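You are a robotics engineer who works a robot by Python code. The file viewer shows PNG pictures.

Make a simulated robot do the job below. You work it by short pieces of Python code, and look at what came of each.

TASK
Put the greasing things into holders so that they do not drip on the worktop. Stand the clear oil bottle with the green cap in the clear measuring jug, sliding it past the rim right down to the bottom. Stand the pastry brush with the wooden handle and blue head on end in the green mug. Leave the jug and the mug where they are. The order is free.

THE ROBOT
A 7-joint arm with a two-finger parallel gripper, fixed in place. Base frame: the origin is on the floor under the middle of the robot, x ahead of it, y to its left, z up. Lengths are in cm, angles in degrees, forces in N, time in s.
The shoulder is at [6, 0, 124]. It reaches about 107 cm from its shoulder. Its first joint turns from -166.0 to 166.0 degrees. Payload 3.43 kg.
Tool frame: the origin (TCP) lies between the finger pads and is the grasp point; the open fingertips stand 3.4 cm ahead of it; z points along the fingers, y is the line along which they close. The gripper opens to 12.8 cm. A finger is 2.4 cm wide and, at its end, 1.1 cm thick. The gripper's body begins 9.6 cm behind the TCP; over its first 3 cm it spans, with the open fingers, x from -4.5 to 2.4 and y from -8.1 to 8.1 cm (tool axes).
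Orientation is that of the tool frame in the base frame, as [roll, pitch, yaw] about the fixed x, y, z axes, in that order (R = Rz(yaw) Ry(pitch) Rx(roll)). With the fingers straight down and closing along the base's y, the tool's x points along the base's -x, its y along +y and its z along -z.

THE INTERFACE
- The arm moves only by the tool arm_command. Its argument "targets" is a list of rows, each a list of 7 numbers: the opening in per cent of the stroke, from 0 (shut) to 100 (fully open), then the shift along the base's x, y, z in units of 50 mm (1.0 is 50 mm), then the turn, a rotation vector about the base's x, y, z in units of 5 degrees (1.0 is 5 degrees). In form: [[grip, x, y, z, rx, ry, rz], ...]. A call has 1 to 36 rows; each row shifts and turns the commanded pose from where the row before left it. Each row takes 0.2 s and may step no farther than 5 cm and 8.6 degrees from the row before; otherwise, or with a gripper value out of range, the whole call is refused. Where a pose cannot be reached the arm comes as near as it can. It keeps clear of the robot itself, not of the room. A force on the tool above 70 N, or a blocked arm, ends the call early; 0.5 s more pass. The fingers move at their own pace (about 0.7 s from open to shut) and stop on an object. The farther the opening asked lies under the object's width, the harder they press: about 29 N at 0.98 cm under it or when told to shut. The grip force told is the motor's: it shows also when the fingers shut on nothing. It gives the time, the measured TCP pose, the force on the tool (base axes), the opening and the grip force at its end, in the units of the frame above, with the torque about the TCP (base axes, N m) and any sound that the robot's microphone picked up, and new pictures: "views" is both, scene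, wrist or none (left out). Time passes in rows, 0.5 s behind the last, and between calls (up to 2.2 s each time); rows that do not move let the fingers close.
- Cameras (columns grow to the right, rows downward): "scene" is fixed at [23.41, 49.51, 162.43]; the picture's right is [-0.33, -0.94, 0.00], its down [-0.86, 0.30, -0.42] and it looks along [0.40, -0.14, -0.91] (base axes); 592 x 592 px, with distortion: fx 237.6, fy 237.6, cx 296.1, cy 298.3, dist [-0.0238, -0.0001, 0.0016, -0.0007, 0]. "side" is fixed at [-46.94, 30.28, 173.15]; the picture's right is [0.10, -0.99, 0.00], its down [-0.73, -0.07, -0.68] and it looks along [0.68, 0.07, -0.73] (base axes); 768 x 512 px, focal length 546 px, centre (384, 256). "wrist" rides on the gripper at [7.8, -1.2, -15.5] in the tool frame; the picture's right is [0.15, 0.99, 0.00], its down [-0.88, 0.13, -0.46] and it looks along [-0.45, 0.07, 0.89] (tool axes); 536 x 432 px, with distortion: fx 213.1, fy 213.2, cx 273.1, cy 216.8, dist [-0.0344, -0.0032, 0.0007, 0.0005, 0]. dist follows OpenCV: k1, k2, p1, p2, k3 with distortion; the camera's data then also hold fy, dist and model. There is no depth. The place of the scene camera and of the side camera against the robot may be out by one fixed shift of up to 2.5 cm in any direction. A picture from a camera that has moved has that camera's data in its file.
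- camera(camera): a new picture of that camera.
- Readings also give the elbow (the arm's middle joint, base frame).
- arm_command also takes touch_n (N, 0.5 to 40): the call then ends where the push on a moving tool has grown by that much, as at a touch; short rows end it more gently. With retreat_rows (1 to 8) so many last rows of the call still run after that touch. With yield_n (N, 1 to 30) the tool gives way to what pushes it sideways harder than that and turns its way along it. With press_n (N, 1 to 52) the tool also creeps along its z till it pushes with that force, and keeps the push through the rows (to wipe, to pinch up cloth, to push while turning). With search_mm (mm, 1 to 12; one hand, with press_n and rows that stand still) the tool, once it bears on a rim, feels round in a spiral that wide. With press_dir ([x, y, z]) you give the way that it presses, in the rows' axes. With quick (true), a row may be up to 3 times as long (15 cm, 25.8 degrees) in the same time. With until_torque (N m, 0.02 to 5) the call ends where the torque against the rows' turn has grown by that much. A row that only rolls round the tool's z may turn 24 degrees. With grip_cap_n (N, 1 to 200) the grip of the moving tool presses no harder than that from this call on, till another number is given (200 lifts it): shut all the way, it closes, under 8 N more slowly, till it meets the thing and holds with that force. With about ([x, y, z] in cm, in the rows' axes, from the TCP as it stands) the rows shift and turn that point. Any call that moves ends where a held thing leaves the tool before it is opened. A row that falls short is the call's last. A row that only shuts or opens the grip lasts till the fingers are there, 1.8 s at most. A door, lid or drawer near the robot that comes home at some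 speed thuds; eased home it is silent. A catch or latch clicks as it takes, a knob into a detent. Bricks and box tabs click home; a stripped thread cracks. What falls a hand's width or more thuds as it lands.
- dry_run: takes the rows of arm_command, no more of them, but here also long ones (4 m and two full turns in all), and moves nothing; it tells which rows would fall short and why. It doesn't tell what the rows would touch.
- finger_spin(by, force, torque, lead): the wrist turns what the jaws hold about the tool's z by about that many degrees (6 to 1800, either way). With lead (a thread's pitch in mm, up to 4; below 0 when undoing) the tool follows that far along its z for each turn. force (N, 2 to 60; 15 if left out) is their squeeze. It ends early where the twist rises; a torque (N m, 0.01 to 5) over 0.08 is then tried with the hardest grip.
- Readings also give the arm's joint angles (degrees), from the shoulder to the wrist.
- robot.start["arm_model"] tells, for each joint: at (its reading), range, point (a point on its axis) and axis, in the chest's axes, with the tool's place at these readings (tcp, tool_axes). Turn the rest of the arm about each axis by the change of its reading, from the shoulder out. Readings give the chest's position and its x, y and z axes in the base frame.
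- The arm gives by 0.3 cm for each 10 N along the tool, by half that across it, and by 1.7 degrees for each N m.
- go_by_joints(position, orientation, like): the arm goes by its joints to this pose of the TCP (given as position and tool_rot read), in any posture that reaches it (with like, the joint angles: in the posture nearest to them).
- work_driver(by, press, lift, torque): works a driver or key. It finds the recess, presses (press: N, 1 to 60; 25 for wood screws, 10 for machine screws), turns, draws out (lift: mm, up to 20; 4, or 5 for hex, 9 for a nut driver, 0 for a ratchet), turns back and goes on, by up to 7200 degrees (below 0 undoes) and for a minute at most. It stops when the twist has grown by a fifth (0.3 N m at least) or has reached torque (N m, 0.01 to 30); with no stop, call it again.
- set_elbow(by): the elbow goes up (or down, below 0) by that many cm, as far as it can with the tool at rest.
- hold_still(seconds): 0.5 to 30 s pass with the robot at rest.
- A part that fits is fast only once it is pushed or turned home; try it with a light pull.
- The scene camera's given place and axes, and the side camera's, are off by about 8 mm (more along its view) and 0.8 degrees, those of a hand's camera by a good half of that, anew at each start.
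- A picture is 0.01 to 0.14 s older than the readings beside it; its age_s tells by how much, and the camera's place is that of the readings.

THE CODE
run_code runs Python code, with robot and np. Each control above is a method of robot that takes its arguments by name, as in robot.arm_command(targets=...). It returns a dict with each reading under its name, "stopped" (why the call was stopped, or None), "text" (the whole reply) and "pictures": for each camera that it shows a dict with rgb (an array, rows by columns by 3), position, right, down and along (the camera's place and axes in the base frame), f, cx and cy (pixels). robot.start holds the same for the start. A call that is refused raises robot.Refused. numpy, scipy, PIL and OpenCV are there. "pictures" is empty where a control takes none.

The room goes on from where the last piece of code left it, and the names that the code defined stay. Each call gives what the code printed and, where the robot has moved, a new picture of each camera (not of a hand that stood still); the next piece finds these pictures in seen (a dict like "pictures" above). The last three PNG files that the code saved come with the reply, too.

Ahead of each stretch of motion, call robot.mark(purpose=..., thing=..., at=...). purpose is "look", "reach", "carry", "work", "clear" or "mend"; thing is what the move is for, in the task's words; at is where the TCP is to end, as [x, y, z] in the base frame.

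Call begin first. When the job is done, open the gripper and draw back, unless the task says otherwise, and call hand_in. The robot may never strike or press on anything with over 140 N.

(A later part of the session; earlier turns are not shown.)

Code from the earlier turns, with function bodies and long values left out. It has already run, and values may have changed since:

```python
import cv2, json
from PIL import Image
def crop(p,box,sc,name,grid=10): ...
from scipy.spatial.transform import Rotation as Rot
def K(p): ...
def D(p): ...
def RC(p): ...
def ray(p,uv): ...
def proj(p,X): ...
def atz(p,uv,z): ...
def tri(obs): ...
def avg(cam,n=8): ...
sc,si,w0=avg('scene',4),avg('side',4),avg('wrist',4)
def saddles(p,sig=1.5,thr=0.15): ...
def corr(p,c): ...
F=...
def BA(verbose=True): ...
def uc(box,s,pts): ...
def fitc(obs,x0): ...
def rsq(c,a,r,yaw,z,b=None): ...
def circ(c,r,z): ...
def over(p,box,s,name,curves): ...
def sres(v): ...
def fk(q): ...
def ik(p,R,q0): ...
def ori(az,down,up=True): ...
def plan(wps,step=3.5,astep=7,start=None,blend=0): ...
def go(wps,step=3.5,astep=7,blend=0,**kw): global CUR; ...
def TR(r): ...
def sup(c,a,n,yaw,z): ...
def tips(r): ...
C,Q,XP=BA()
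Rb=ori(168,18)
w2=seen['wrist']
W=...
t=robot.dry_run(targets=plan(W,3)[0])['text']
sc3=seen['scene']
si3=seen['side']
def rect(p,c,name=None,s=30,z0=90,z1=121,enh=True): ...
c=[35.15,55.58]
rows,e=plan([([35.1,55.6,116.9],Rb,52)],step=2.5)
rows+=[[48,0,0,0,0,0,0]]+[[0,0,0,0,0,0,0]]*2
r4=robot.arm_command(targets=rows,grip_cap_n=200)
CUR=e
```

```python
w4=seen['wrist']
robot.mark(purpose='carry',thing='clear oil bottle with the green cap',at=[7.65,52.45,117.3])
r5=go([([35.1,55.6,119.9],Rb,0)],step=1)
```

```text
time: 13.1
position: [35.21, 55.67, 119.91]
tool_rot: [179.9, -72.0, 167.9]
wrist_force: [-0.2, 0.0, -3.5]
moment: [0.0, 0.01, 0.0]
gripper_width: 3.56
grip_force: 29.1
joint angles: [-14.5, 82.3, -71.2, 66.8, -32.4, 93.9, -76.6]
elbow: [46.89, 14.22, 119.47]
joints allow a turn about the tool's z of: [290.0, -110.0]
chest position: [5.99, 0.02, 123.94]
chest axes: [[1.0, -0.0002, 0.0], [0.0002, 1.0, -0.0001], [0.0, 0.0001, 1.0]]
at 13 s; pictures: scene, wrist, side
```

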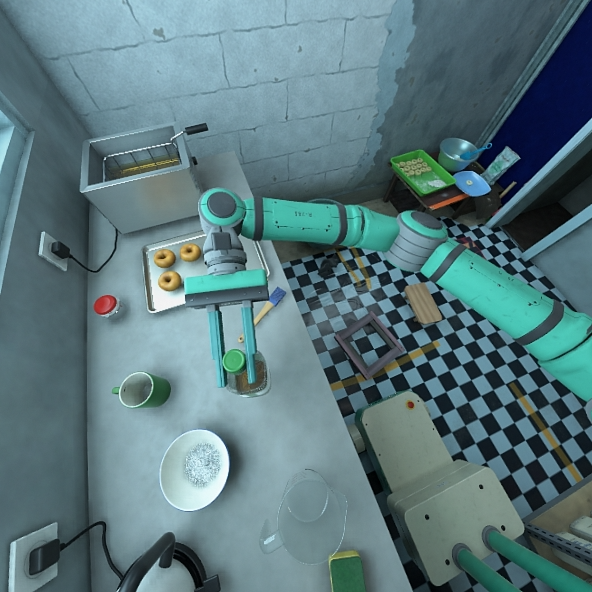

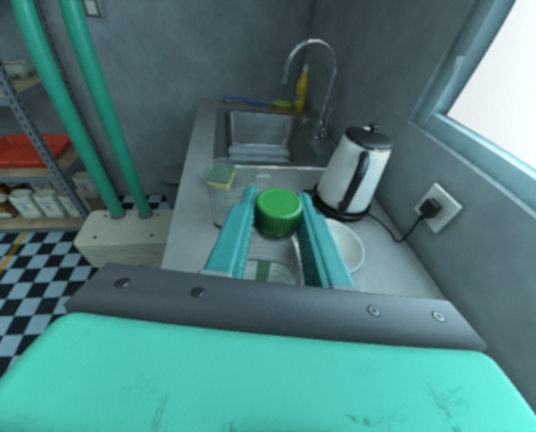

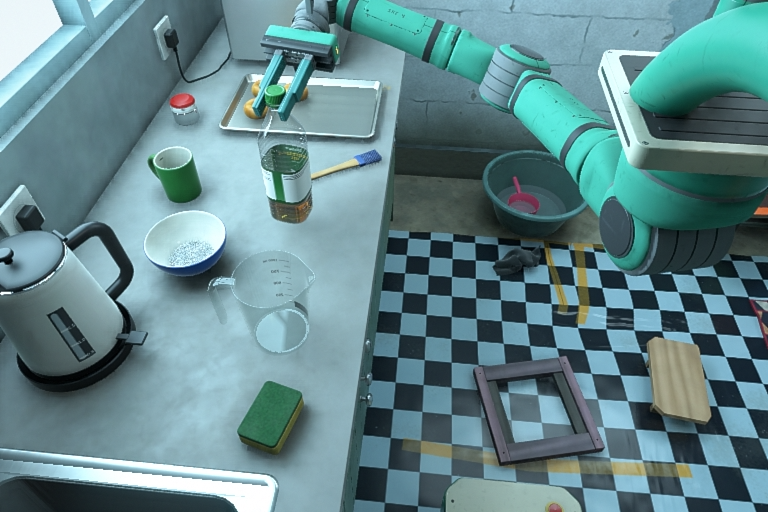

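```python
w5=seen['wrist']
W=[([33,55.35,126.5],Rb,0),([27.5,54.7,132],Rb,0),([20,53.85,134.2],Rb,0),([14,53.2,134.2],Rb,0),([7.6,52.4,133.2],Rb,0)]
t=robot.dry_run(targets=plan(W,2.3)[0])['text'];print(t)
if 'every row' in t: r6=go(W,step=2.3,blend=1)
```

```text
every row is in reach
time: 17.0
position: [7.56, 52.55, 133.27]
tool_rot: [179.9, -72.1, 167.9]
wrist_force: [0.0, 0.1, -3.5]
moment: [-0.05, 0.03, -0.04]
gripper_width: 3.56
grip_force: 28.9
joint angles: [-15.0, 92.4, -68.5, 105.6, -28.9, 58.4, -51.7]
elbow: [46.69, 14.78, 127.06]
joints allow a turn about the tool's z of: [110.0, -150.0]
chest position: [5.99, 0.02, 123.94]
chest axes: [[1.0, -0.0002, 0.0001], [0.0002, 1.0, -0.0001], [-0.0001, 0.0001, 1.0]]
at 17 s; pictures: scene, wrist, side
```

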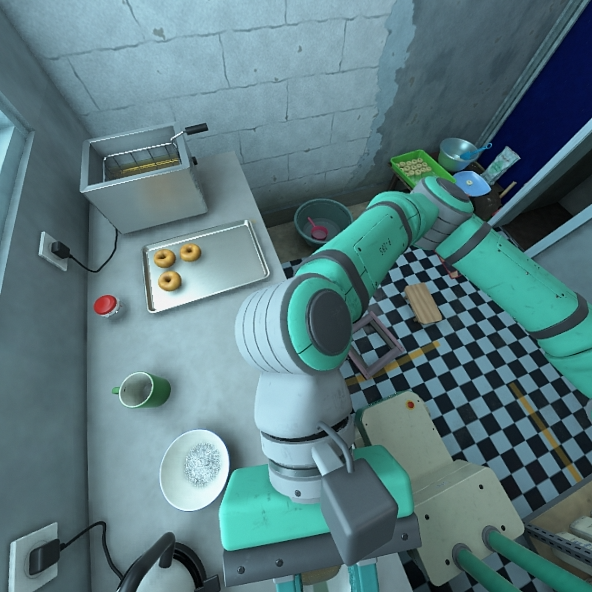

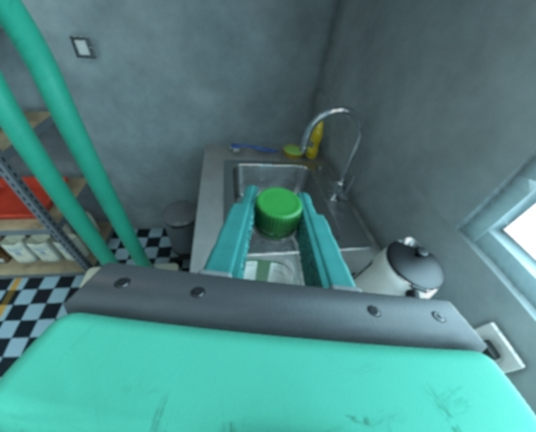

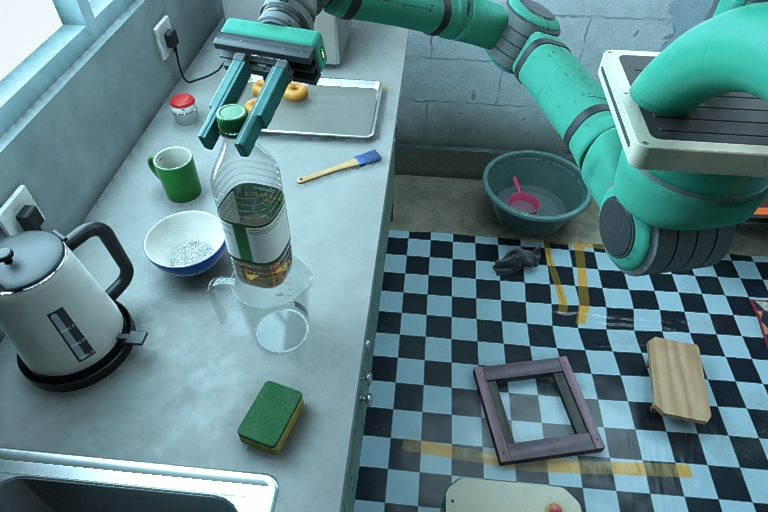

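```python
si6=corr(seen['side'],C[1]);p,R=TR(r6)
off=np.array([0.0,0.0]);dz=p[2]-116.95
c=p[:2]+off
cv=[sup(c,4.0,3.3,-11,z+dz) for z in (96.5,104.4)]+[sup(c,3.7,3.3,-11,91.2+dz),circ(c,1.8,118.6+dz),circ([7.72,52.49],5.88,105.49),circ([7.45,52.37],4.5,91.65)]+tips(r6)
over(si6,(185,90,335,365),4,'a.png',cv)
c=[35.15,55.58]
over(Q['si'],(240,90,340,245),6,'b.png',[sup(c,4.0,3.3,-11,z) for z in (96.5,104.4)]+[sup(c,3.7,3.3,-11,91.2),circ(c,1.8,118.6)])
over(corr(w4,C[2]),(185,135,285,235),9,'c.png',[circ([7.72,52.49],5.88,105.49),circ([7.45,52.37],4.5,91.65)])
```

```text
at 17 s; pictures: a.png, b.png, c.png
```

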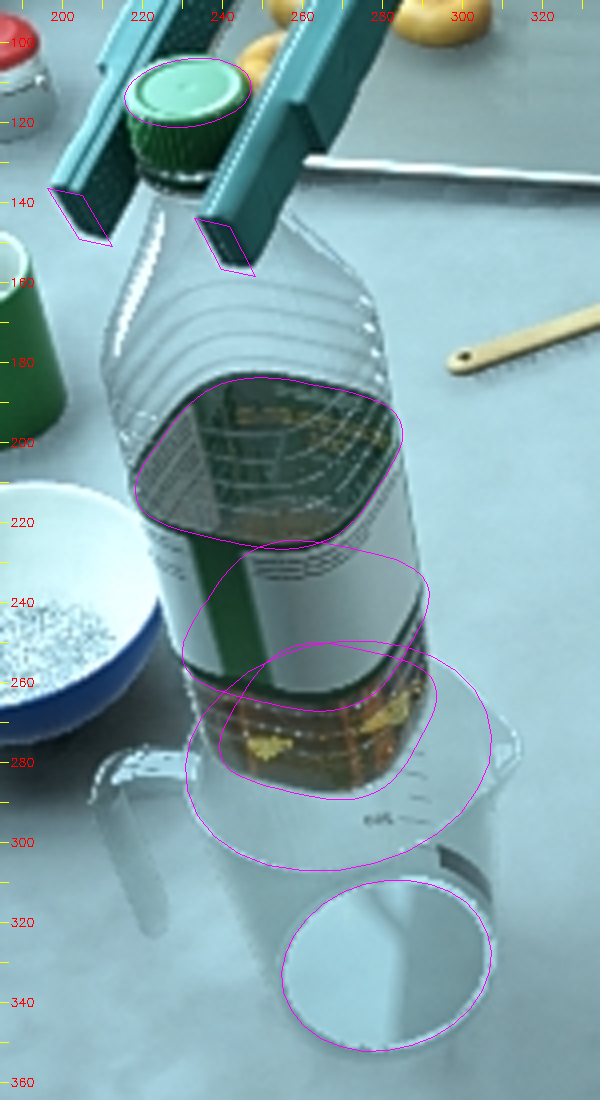

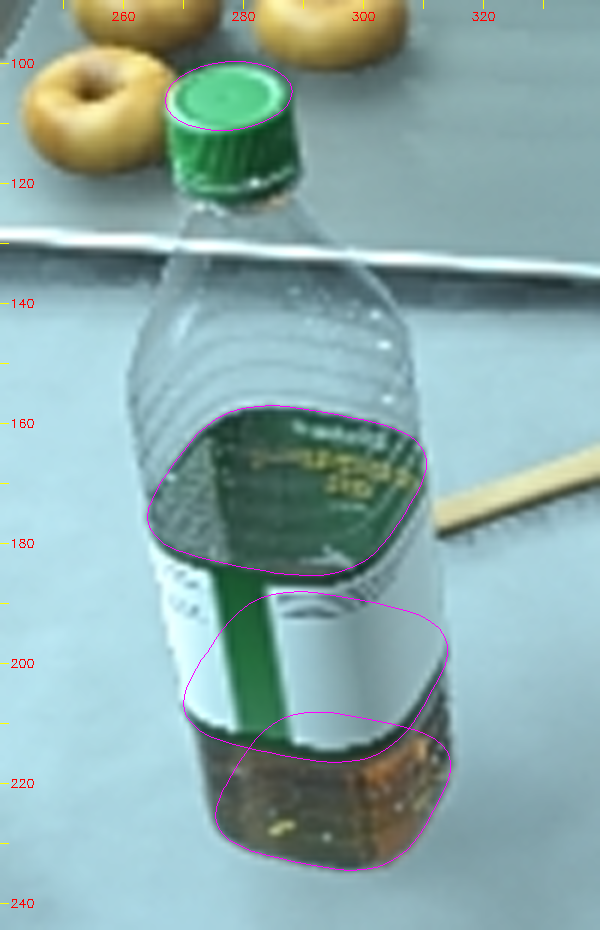

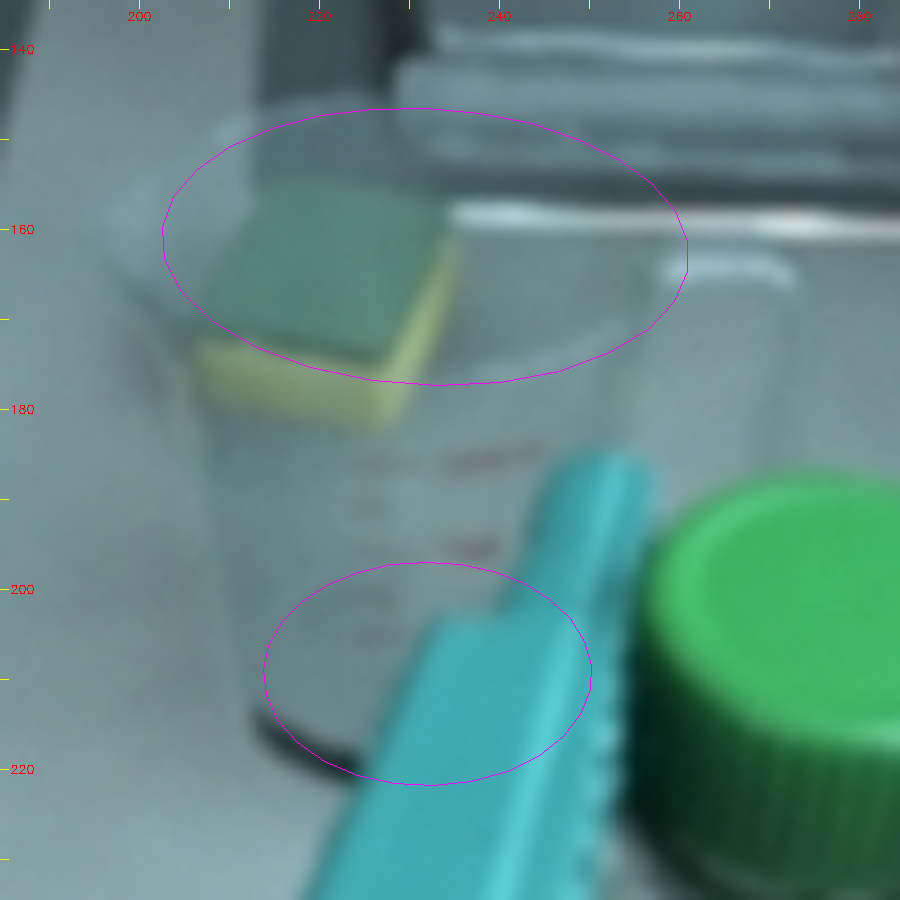

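```python
r7=go([([7.5,52.15,130],Rb,0),([7.45,52.1,123.5],Rb,0)],step=1.5)
if not r7['stopped'] and r7['wrist_force'][2]<-2:
    r8=go([([7.45,52.1,116.6],Rb,0)],step=.5,touch_n=5)
```

```text
time: 18.8
position: [7.36, 52.1, 123.55]
tool_rot: [179.8, -72.2, 168.0]
wrist_force: [0.3, 0.1, -3.5]
moment: [0.0, 0.0, 0.02]
gripper_width: 3.56
grip_force: 29.5
joint angles: [-12.9, 85.2, -75.9, 110.3, -34.5, 55.2, -56.5]
elbow: [47.21, 13.55, 121.45]
joints allow a turn about the tool's z of: [140.0, -140.0]
chest position: [5.99, 0.01, 123.94]
chest axes: [[1.0, -0.0001, 0.0], [0.0001, 1.0, -0.0001], [0.0, 0.0001, 1.0]]
time: 22.3
position: [7.32, 52.21, 117.25]
tool_rot: [179.9, -72.1, 168.0]
wrist_force: [0.7, 0.5, -3.9]
moment: [-0.01, -0.06, 0.0]
gripper_width: 3.56
grip_force: 29.0
joint angles: [-12.0, 80.8, -81.0, 111.1, -37.9, 54.2, -60.4]
elbow: [47.26, 12.8, 117.48]
joints allow a turn about the tool's z of: [170.0, -130.0]
chest position: [6.0, 0.01, 123.94]
chest axes: [[1.0, 0.0001, 0.0001], [-0.0001, 1.0, -0.0001], [-0.0001, 0.0001, 1.0]]
stopped in row 15: the force on the tool changed by as much as was asked; the commanded pose now lies on the row's line, as far along as the tool got
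at 22 s; pictures: scene, wrist, side
```

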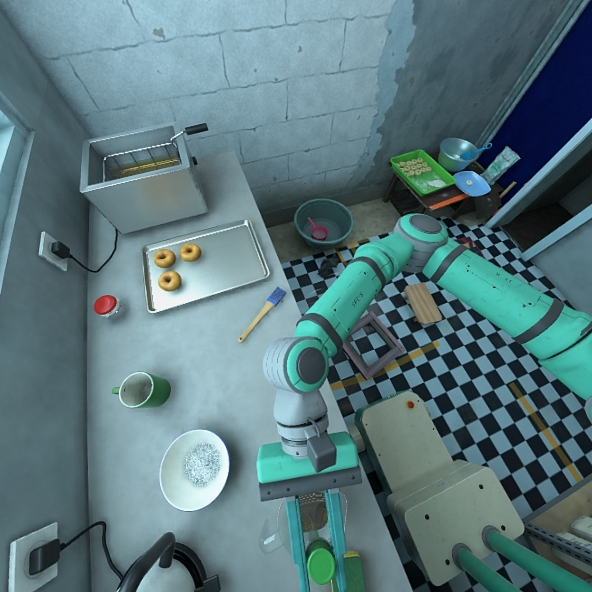

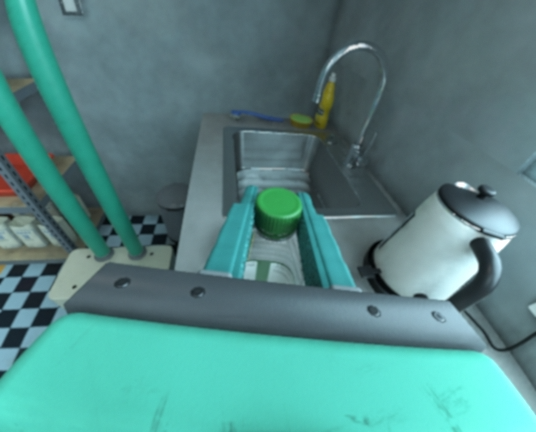

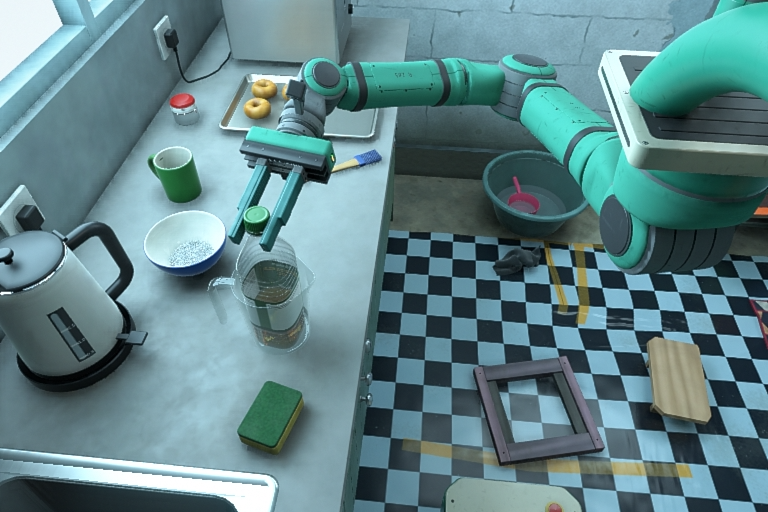

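```python
si8=corr(seen['side'],C[1]);p,R=TR(r8);c=p[:2]+[.15,.15];dz=.25
over(si8,(195,190,335,365),5,'a.png',[sup(c,3.7,3.3,-11,91.2+dz),circ([7.72,52.49],5.88,105.49),circ([7.45,52.37],4.5,91.65)])
crop(si6,(288,140,392,192),11,'b.png')
print(tri([(Q['sc'],F['hole']['sc']),(Q['w0'],F['hole']['w0']),(si6,(300.6,178.3))]))
tipc=(XP['hc1']+XP['hc2'])/2;hole=XP['hole'];u=tipc-hole;print(np.linalg.norm(u),np.degrees(np.arctan2(-u[1],-u[0])));u[2]=0;u/=np.linalg.norm(u)
G=hole+4.5*u;print(G)
Rg=ori(124,90);Rm=ori(124,17)
W=[([14.8,50.6,119.8],Rb,50),([40,52.5,113],ori(134,74),40),([G[0],G[1],100],Rg,35)]
print(robot.dry_run(targets=plan(W+[([G[0],G[1],94.5],Rg,35),([G[0],G[1],102],Rg,0),([43,80,120],Rm,0),([43,80,107],Rm,0)],6,10)[0])['text'])
```

```text
(array([48.2 , 56.94, 91.92]), [array([0., 0.]), array([-0.2, -0.1]), array([-0.1, -0.1])])
19.705980363003466 124.01309647611146
[50.71 53.2  91.99]
every row is in reach
at 22 s; pictures: scene, wrist, side, a.png, b.png
```

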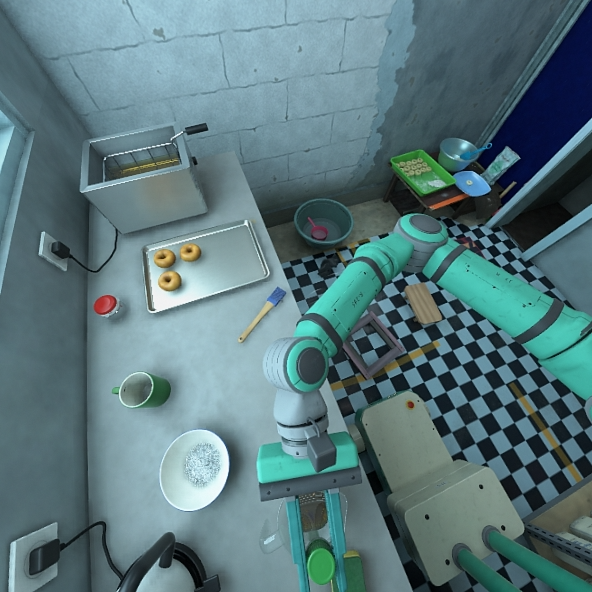

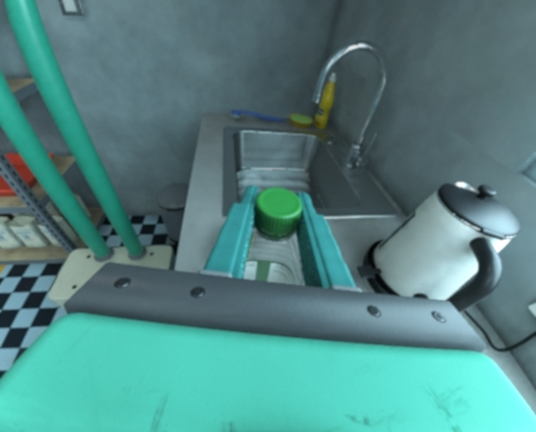

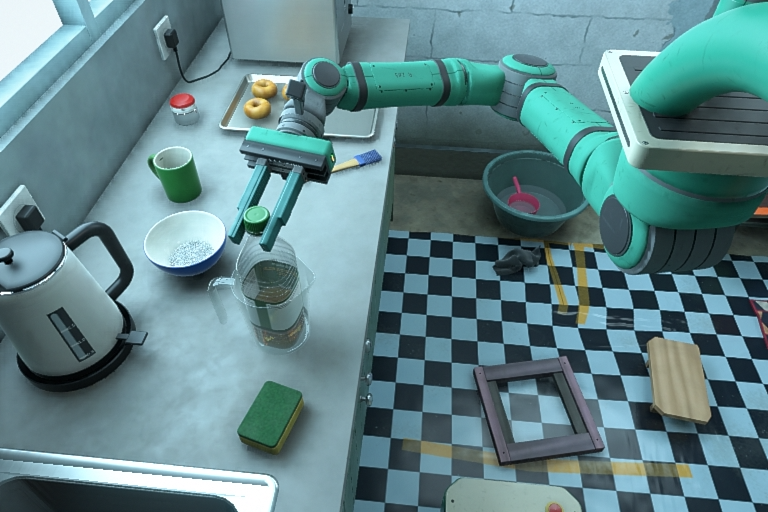

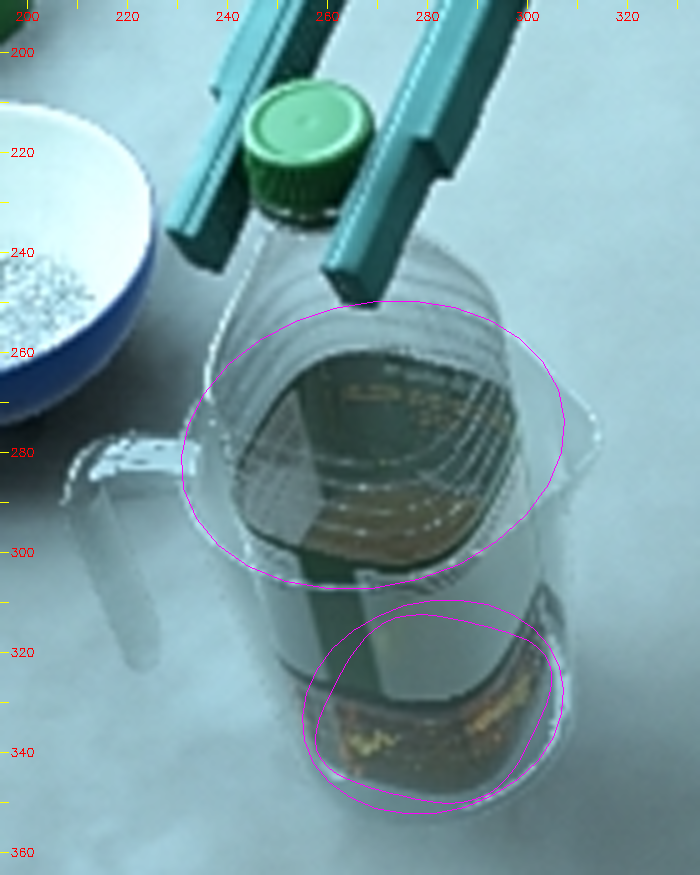

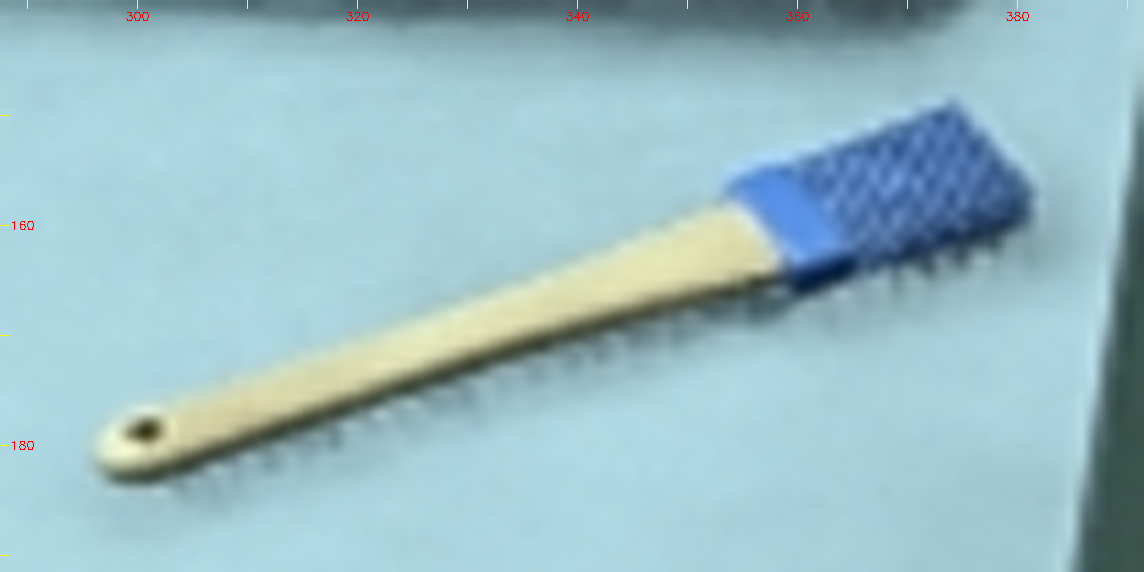

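```python
robot.mark(purpose='clear',thing='clear oil bottle with the green cap',at=[14.8,50.6,119.8])
CUR['p']=CUR['p']-[0,0,.1];CUR['g']=50
rows,e=plan([([14.8,50.6,119.8],Rb,50)],step=3)
r=robot.arm_command(targets=[[22,0,0,-.02,0,0,0],[50,0,0,0,0,0,0]]+rows);CUR=e;print(r['text'])
if not r['stopped']:
    robot.mark(purpose='reach',thing='pastry brush',at=[G[0],G[1],94.5])
    r9=go([([42,52.6,112],ori(133,75),40),([G[0],G[1],99],Rg,35)],blend=3)
```

```text
time: 24.4
position: [14.96, 50.44, 119.81]
tool_rot: [179.8, -72.1, 168.1]
wrist_force: [-0.1, -0.1, -0.3]
moment: [0.03, 0.01, -0.02]
gripper_width: 6.34
grip_force: 0.0
joint angles: [-7.0, 80.8, -76.9, 106.2, -34.2, 64.5, -62.9]
elbow: [48.33, 9.11, 118.29]
joints allow a turn about the tool's z of: [160.0, -130.0]
chest position: [6.0, 0.01, 123.94]
chest axes: [[1.0, -0.0003, 0.0001], [0.0003, 1.0, -0.0001], [-0.0001, 0.0001, 1.0]]
time: 27.9
position: [50.72, 52.97, 99.26]
tool_rot: [-179.9, 0.0, 124.1]
wrist_force: [0.5, 0.2, 0.4]
moment: [0.01, 0.01, -0.01]
gripper_width: 4.51
grip_force: 0.0
joint angles: [-16.5, 103.7, -109.5, 76.3, -71.3, 75.2, -36.1]
elbow: [45.88, 15.67, 133.03]
joints allow a turn about the tool's z of: [210.0, -130.0]
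chest position: [5.97, 0.01, 123.94]
chest axes: [[1.0, -0.0004, 0.0001], [0.0004, 1.0, -0.0001], [-0.0001, 0.0001, 1.0]]
at 28 s; pictures: scene, wrist, side
```

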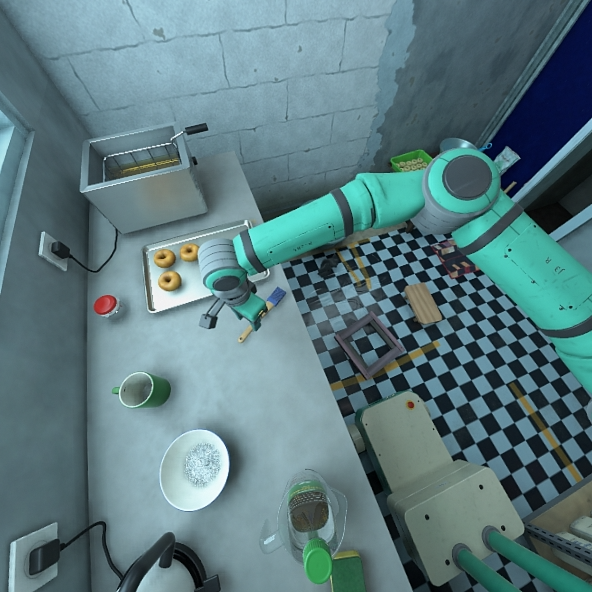

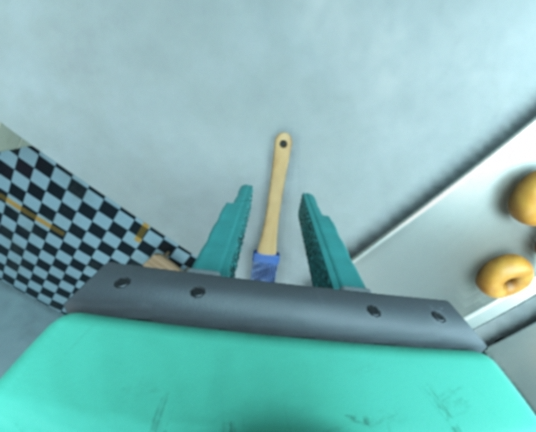

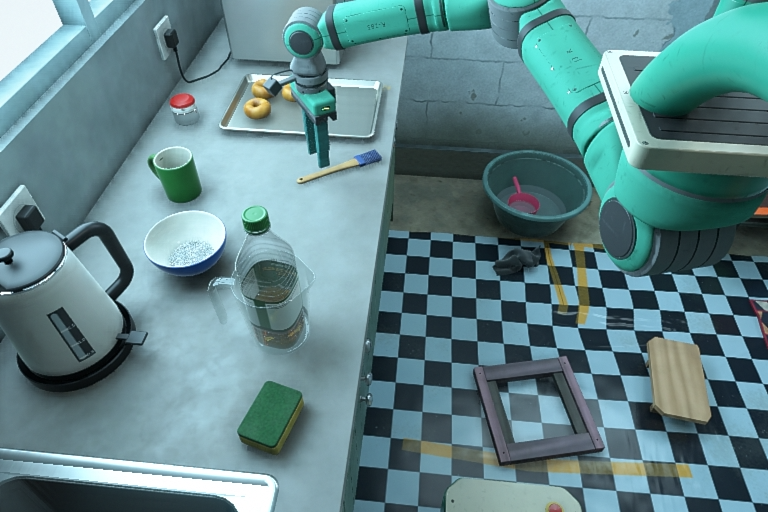

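```python
w9=seen['wrist'];q9=corr(w9,C[2])
crop(w9,(235,120,325,295),6,'a.png')
print([ (k,proj(q9,XP[k])[0]) for k in ('hole','hb1','hb2')])
print(tri([(Q['sc'],F['hole']['sc']),(Q['w0'],F['hole']['w0']),(si6,(300.6,178.3)),(q9,(283,143.5))]))
print(atz(q9,(283,143.5),91.9),atz(q9,(266,254),91.9))
over(corr(seen['side'],C[1]),(285,110,365,190),10,'b.png',tips(r9))
```

```text
[('hole', array([282.  , 147.46])), ('hb1', array([252.36, 254.2 ])), ('hb2', array([277.86, 257.88]))]
(array([48.18, 57.05, 91.84]), [array([-0.3,  0.3]), array([ 0.1, -0.2]), array([-0.6,  0.2]), array([-0.4,  2.8])])
[48.01 57.28 91.9 ] [55.89 45.68 91.9 ]
at 28 s; pictures: a.png, b.png
```

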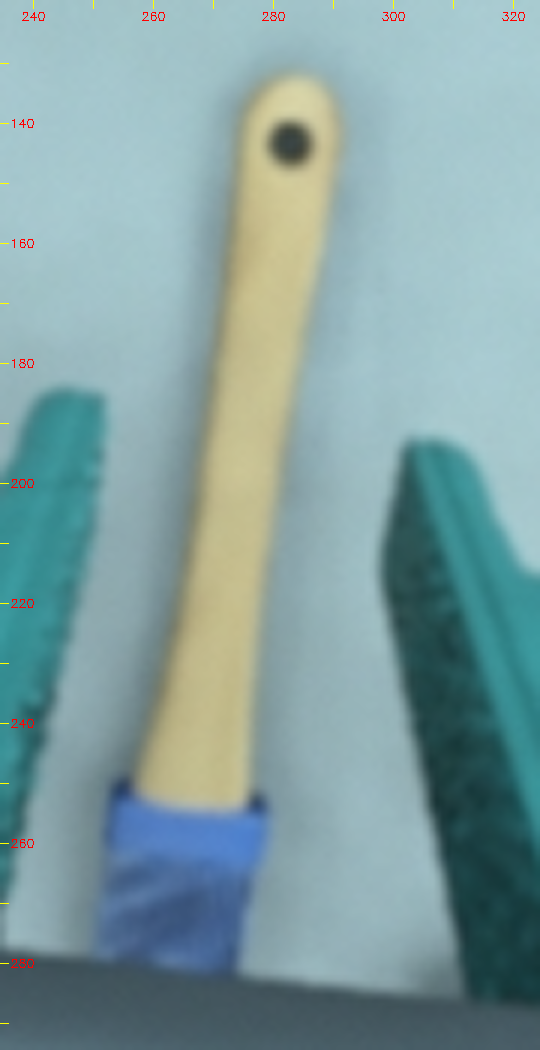

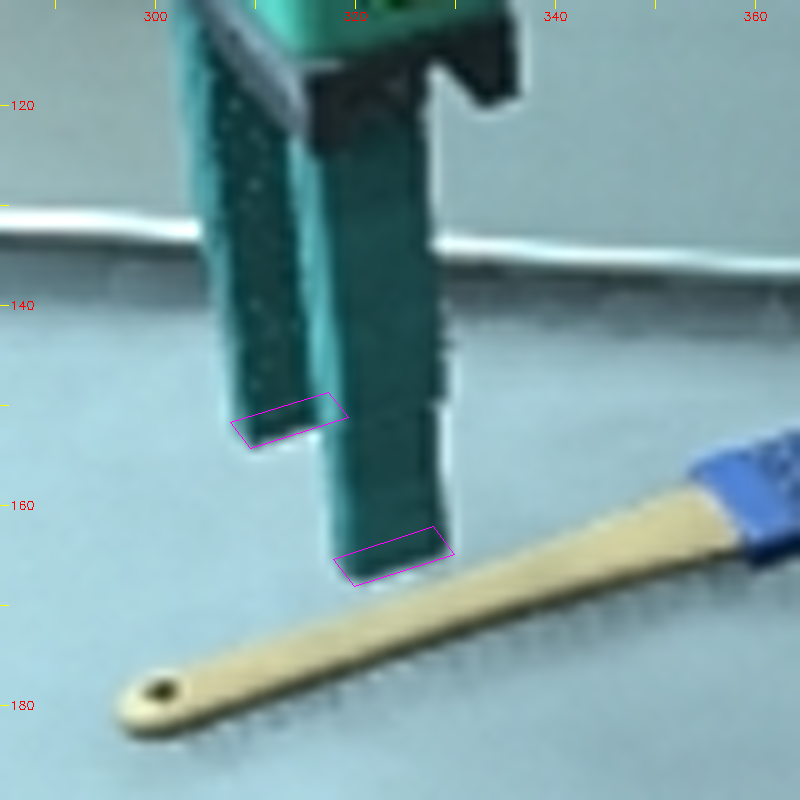

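```python
CUR['p']=np.array(r9['position'])
r=go([([50.68,53.27,94.4],Rg,28)],step=1,touch_n=4)
dzz=.02 if r['stopped'] else 0
r10=robot.arm_command(targets=[[20,0,0,dzz,0,0,0],[0,0,0,0,0,0,0],[0,0,0,0,0,0,0]]);CUR['g']=0;CUR['p']=CUR['p']+[0,0,dzz*5]
print(r10['text'])
```

```text
time: 30.7
position: [50.77, 53.39, 94.33]
tool_rot: [-179.9, 0.2, 124.0]
wrist_force: [0.7, -0.6, 1.0]
moment: [0.05, -0.02, -0.01]
gripper_width: 3.63
grip_force: 0.0
joint angles: [-17.5, 100.2, -111.5, 75.4, -74.0, 72.4, -35.6]
elbow: [45.91, 16.64, 129.85]
joints allow a turn about the tool's z of: [220.0, -130.0]
chest position: [5.99, 0.01, 123.94]
chest axes: [[1.0, -0.0001, 0.0001], [0.0001, 1.0, -0.0001], [-0.0001, 0.0001, 1.0]]
stopped in row 6: the force on the tool changed by as much as was asked; the commanded pose now lies on the row's line, as far along as the tool got
time: 31.6
position: [50.77, 53.42, 94.42]
tool_rot: [-179.9, 0.2, 124.0]
wrist_force: [0.4, -0.4, -0.6]
mean force: [0.54, -0.54, 0.13]
moment: [0.02, -0.01, 0.01]
gripper_width: 1.59
grip_force: 28.5
joint angles: [-17.5, 100.3, -111.5, 75.5, -73.9, 72.4, -35.5]
elbow: [45.85, 16.46, 130.32]
joints allow a turn about the tool's z of: [220.0, -130.0]
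chest position: [5.99, 0.01, 123.94]
chest axes: [[1.0, -0.0001, 0.0001], [0.0001, 1.0, -0.0001], [-0.0001, 0.0001, 1.0]]
at 32 s; pictures: scene, wrist, side
```

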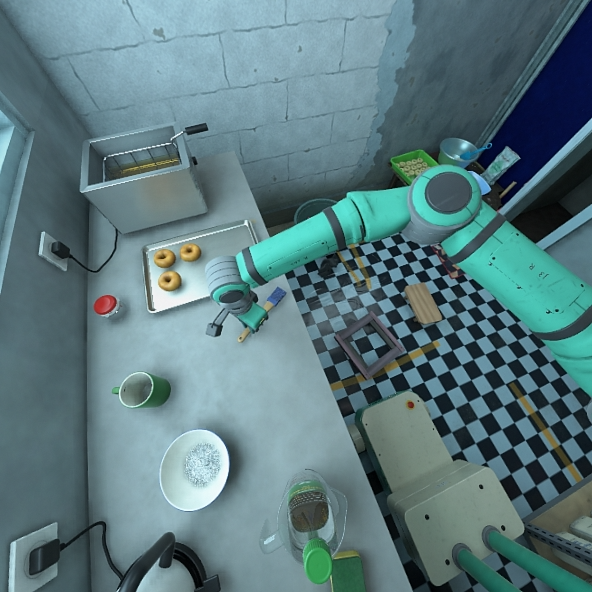

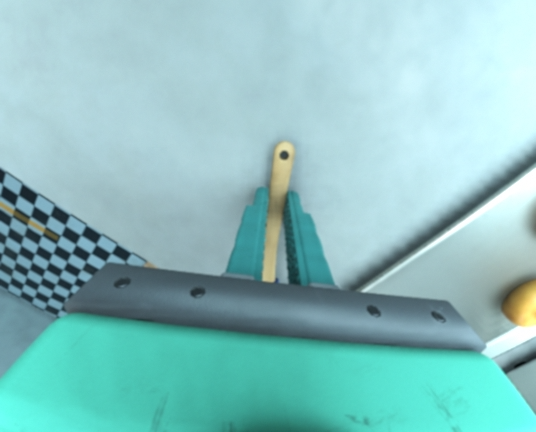

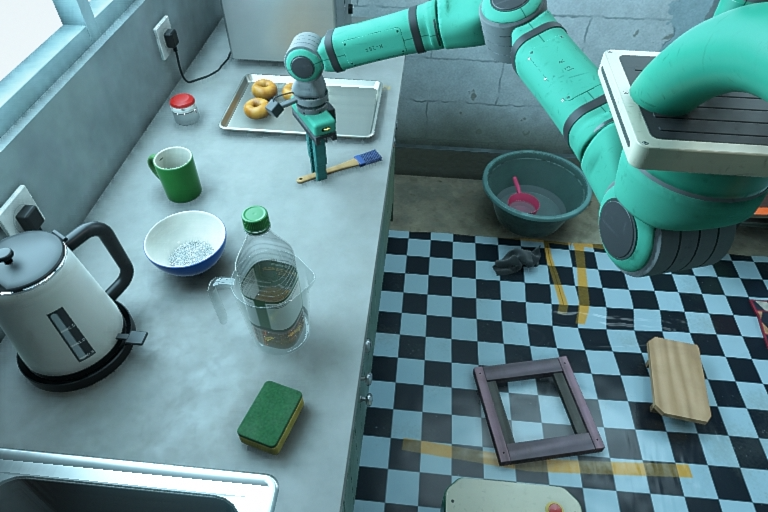

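```python
w10=seen['wrist']
TIP=np.array([-15.2,0,2.9]);h=ori(124,0)[:,2];MUG=np.array([41.98,81.72,0])
Rm=ori(124,17)
def tcp_for(tip,R): return np.array(tip)-R@TIP
pa=tcp_for(MUG+[0,0,102.3],Rm)
W=[(CUR['p']+[0,0,3.5],Rg,0),(tcp_for([51.5,59,101.5],ori(124,45)),ori(124,45),0),(tcp_for([43.6,77.3,104],ori(124,19)),ori(124,19),0),(pa,Rm,0)]
rows,e=plan(W,2.8,6,blend=1)
p=CUR['p'].copy();R=CUR['R'].copy();tp=[]
for x in rows:
    p=p+5*np.array(x[1:4]);R=Rot.from_rotvec(np.radians(5*np.array(x[4:]))).as_matrix()@R;tp.append(p+R@TIP)
tp=np.array(tp);near=np.linalg.norm(tp[:,:2]-MUG[:2],axis=1)<8
t=robot.dry_run(targets=rows)['text'];print(t,len(rows),tp[:,2].min(),tp[near,2].min(),pa)
if 'every row' in t and tp[:,2].min()>91.5 and tp[near,2].min()>102:
    robot.mark(purpose='carry',thing='pastry brush',at=(pa-[0,0,10.6]).tolist())
    r11=go(W,2.8,6,blend=1)
```

```text
every row is in reach 17 93.23528714300997 102.30000000000001 [ 41.05  83.11 117.68]
time: 35.5
position: [41.0, 83.32, 117.74]
tool_rot: [-179.8, -73.1, 123.9]
wrist_force: [-0.4, -0.1, -0.8]
moment: [0.01, 0.01, -0.01]
gripper_width: 1.59
grip_force: 28.3
joint angles: [-35.0, 83.9, -69.1, 40.2, -46.6, 57.0, -67.5]
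elbow: [39.26, 27.73, 120.97]
joints allow a turn about the tool's z of: [260.0, -110.0]
chest position: [5.99, 0.01, 123.94]
chest axes: [[1.0, -0.0002, 0.0], [0.0002, 1.0, -0.0001], [0.0, 0.0001, 1.0]]
at 35 s; pictures: scene, wrist, side
```

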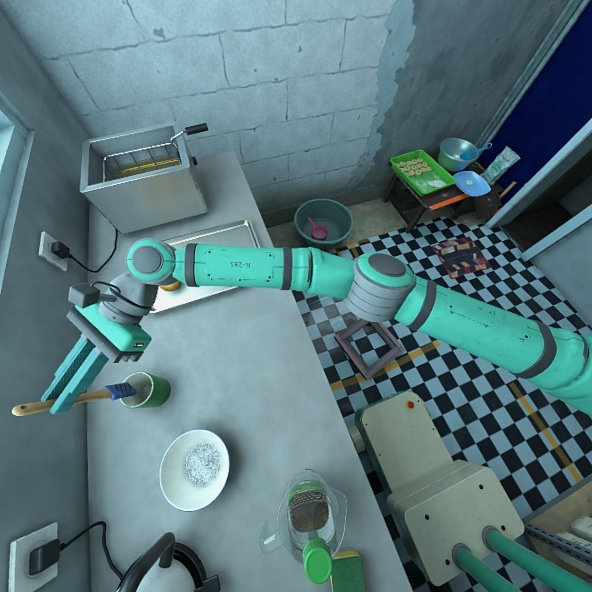

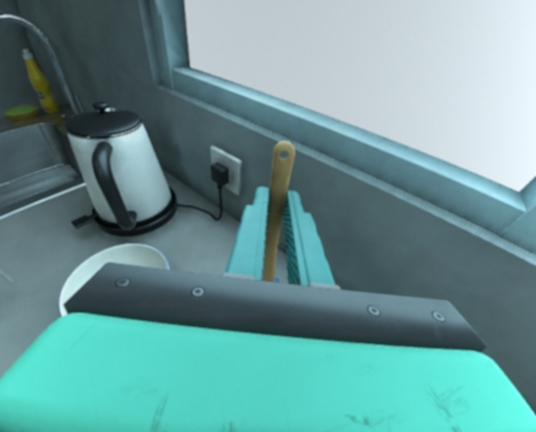

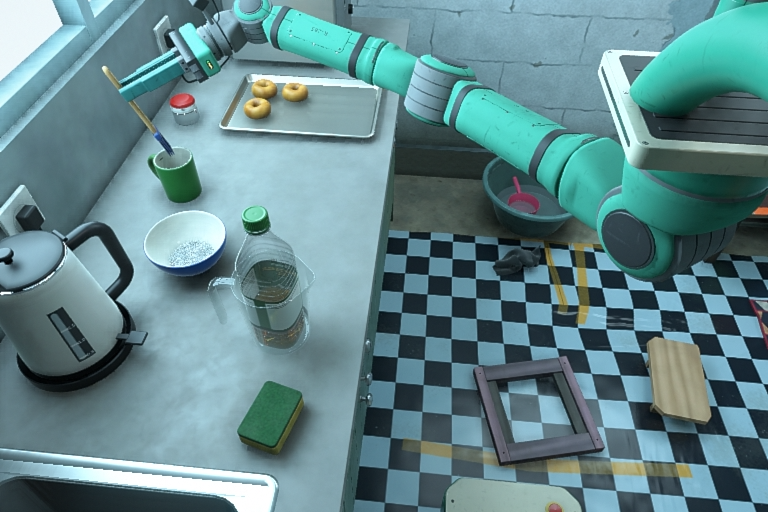

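```python
def brush(r):
    p,R=TR(r);return [np.array([[-15.2,1.7,2.9],[-15.2,-1.7,2.9],[-9.6,-1.7,2.9],[-9.6,1.7,2.9],[-15.2,1.7,2.9]])@R.T+p,np.array([[-9.6,0,2.9],[5.7,0,2.9]])@R.T+p]
cv=brush(r11)+[circ(MUG,3.8,100.4)]
over(corr(seen['scene'],C[0]),(5,355,180,430),6,'a.png',cv);over(corr(seen['side'],C[1]),(95,60,215,210),6,'b.png',cv)
```

```text
at 35 s; pictures: a.png, b.png
```

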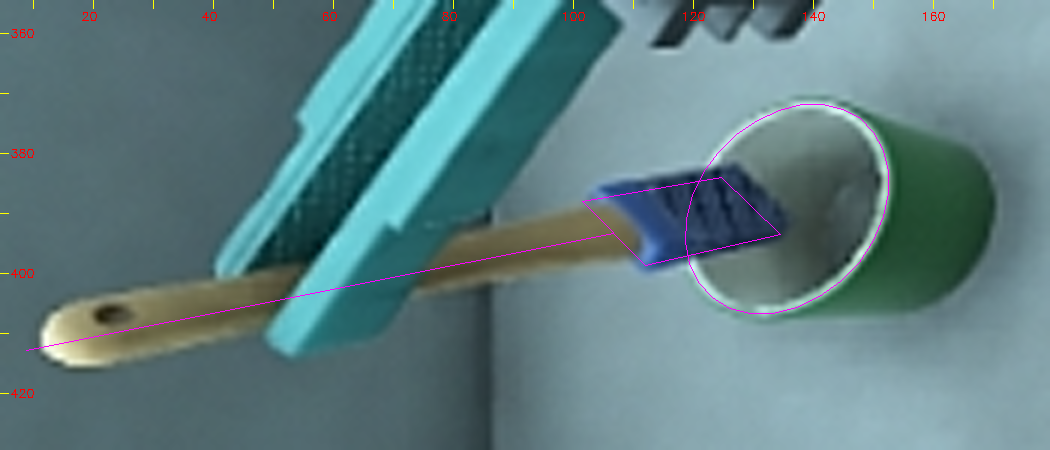

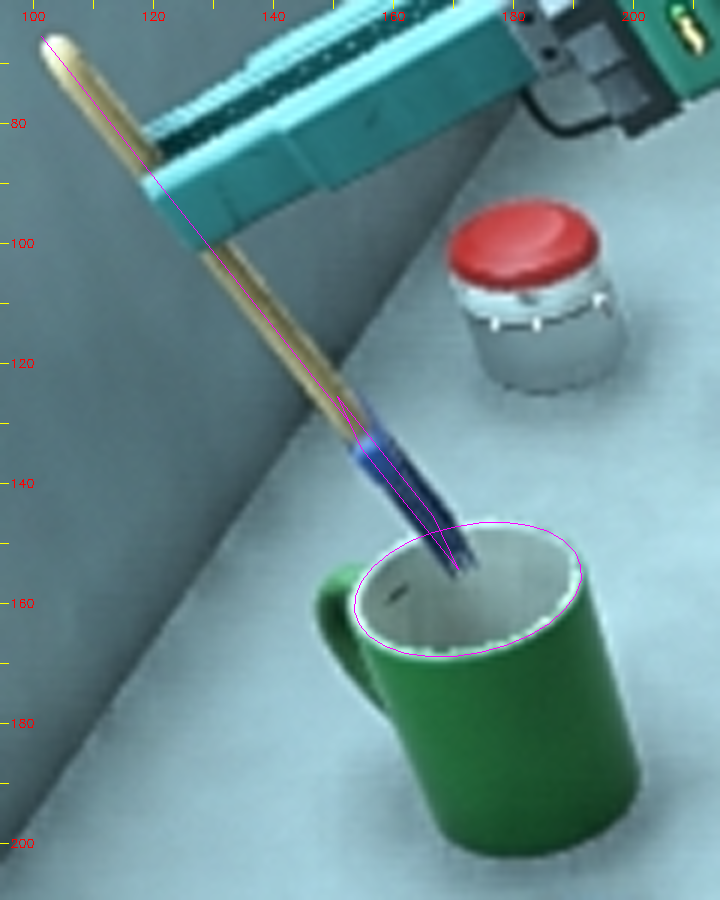

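```python
r=go([([pa[0],pa[1],109.3],Rm,0)],step=2)
if not r['stopped']: r12=go([([pa[0],pa[1],106.5],Rm,0)],step=.35,touch_n=2.5)
```

```text
time: 37.1
position: [41.11, 83.16, 109.12]
tool_rot: [-179.9, -73.0, 124.0]
wrist_force: [0.8, -0.4, 0.2]
moment: [0.0, -0.01, 0.0]
gripper_width: 1.59
grip_force: 29.4
joint angles: [-35.4, 77.6, -68.7, 38.9, -47.2, 55.9, -74.0]
elbow: [38.74, 27.87, 115.98]
joints allow a turn about the tool's z of: [270.0, -100.0]
chest position: [5.99, 0.02, 123.94]
chest axes: [[1.0, -0.0001, 0.0001], [0.0001, 1.0, -0.0001], [-0.0001, 0.0001, 1.0]]
time: 39.2
position: [41.14, 83.18, 107.37]
tool_rot: [-180.0, -73.0, 124.0]
wrist_force: [0.6, 0.6, 0.1]
moment: [0.0, -0.02, 0.04]
gripper_width: 1.59
grip_force: 29.1
joint angles: [-36.0, 76.4, -68.4, 37.6, -47.2, 56.1, -75.8]
elbow: [38.17, 28.12, 115.64]
joints allow a turn about the tool's z of: [270.0, -100.0]
chest position: [5.99, 0.01, 123.94]
chest axes: [[1.0, -0.0001, 0.0001], [0.0001, 1.0, -0.0001], [-0.0001, 0.0001, 1.0]]
stopped in row 8: the force on the tool changed by as much as was asked; the commanded pose now lies on the row's line, as far along as the tool got
at 39 s; pictures: scene, wrist, side
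```

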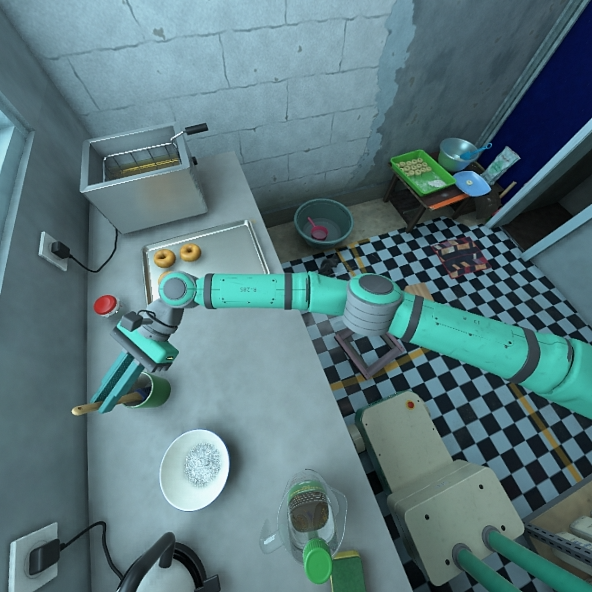

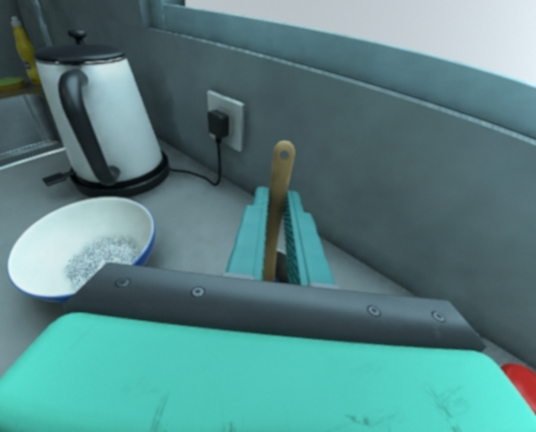

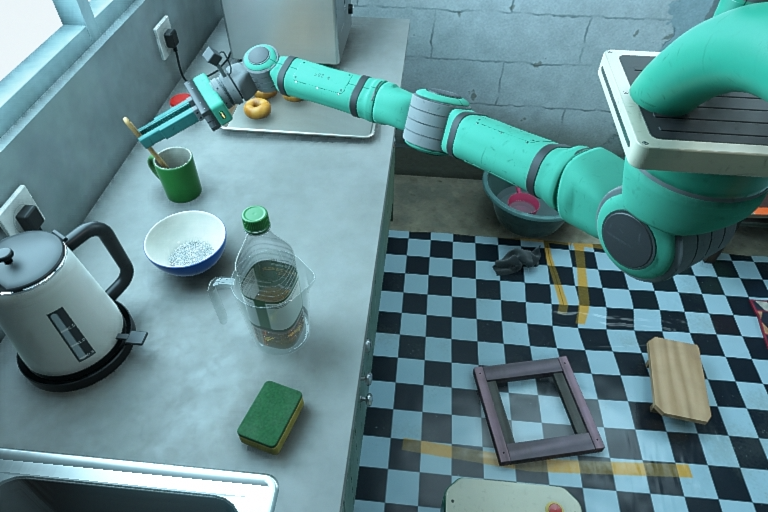

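```python
p1=CUR['p']-5*Rm[:,2];p2=CUR['p']-15*Rm[:,2]+[0,0,6]
robot.mark(purpose='clear',thing='pastry brush',at=p2.tolist())
CUR['g']=36
rows,e=plan([(p1,Rm,60),(p2,Rm,100)],step=3,blend=1)
r13=robot.arm_command(targets=[[10,0,0,0,0,0,0],[18,0,0,0,0,0,0],[36,0,0,0,0,0,0]]+rows);CUR=e;print(r13['text'])
```

```text
time: 42.4
position: [49.08, 71.33, 117.8]
tool_rot: [179.4, -73.3, 124.3]
wrist_force: [0.1, 0.3, -0.1]
moment: [0.01, 0.03, -0.01]
gripper_width: 12.77
grip_force: 0.1
joint angles: [-18.0, 80.7, -68.5, 55.9, -47.4, 60.5, -65.3]
elbow: [46.04, 16.87, 118.99]
joints allow a turn about the tool's z of: [270.0, -110.0]
chest position: [6.0, 0.01, 123.94]
chest axes: [[1.0, 0.0001, 0.0001], [-0.0001, 1.0, -0.0001], [-0.0001, 0.0001, 1.0]]
at 42 s; pictures: scene, wrist, side
```

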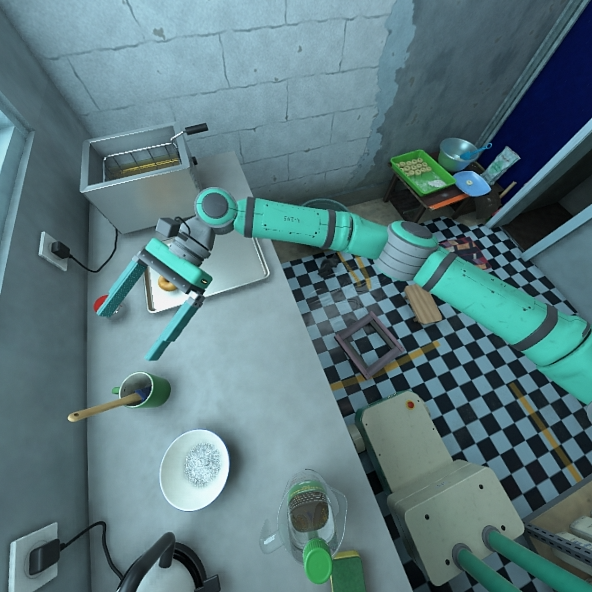

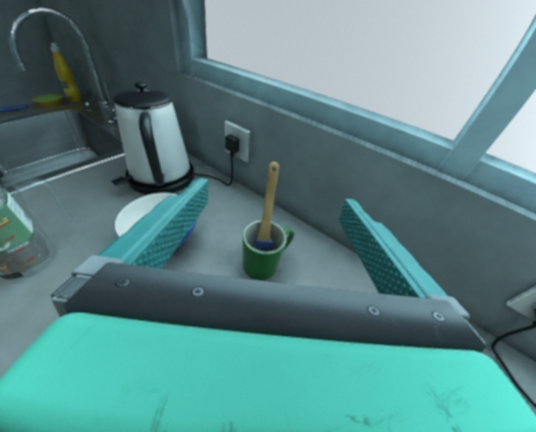

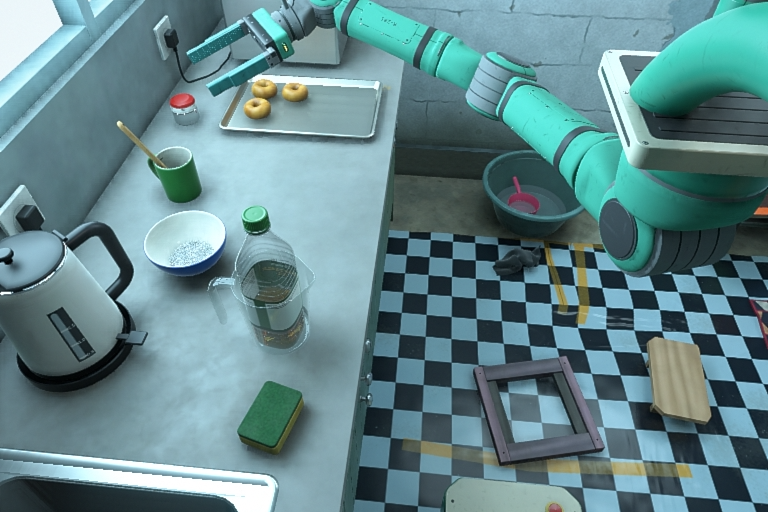

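```python
a=corr(robot.camera(camera='scene')['pictures']['scene'],C[0]);b=corr(robot.camera(camera='side')['pictures']['side'],C[1])
print('cap',tri([(a,(318.5,567)),(b,(255.5,214))]))
print('brush end',tri([(a,(70,418)),(b,(118.5,123)),(corr(seen['wrist'],C[2]),(274.5,162.5))]))
cv=[circ(MUG,3.8,100.4),circ([7.72,52.49],5.88,105.49)]
over(a,(55,360,370,592),3,'a.png',cv);over(b,(100,105,335,365),4,'b.png',cv)
```

```text
cap (array([  7.55,  52.5 , 118.97]), [array([ 0.8, -0.8]), array([-0.9, -0. ])])
brush end (array([ 37.81,  87.65, 111.26]), [array([-1.1,  0.4]), array([-0.4, -0.8]), array([-0.9,  1.4])])
at 42 s; pictures: a.png, b.png
```

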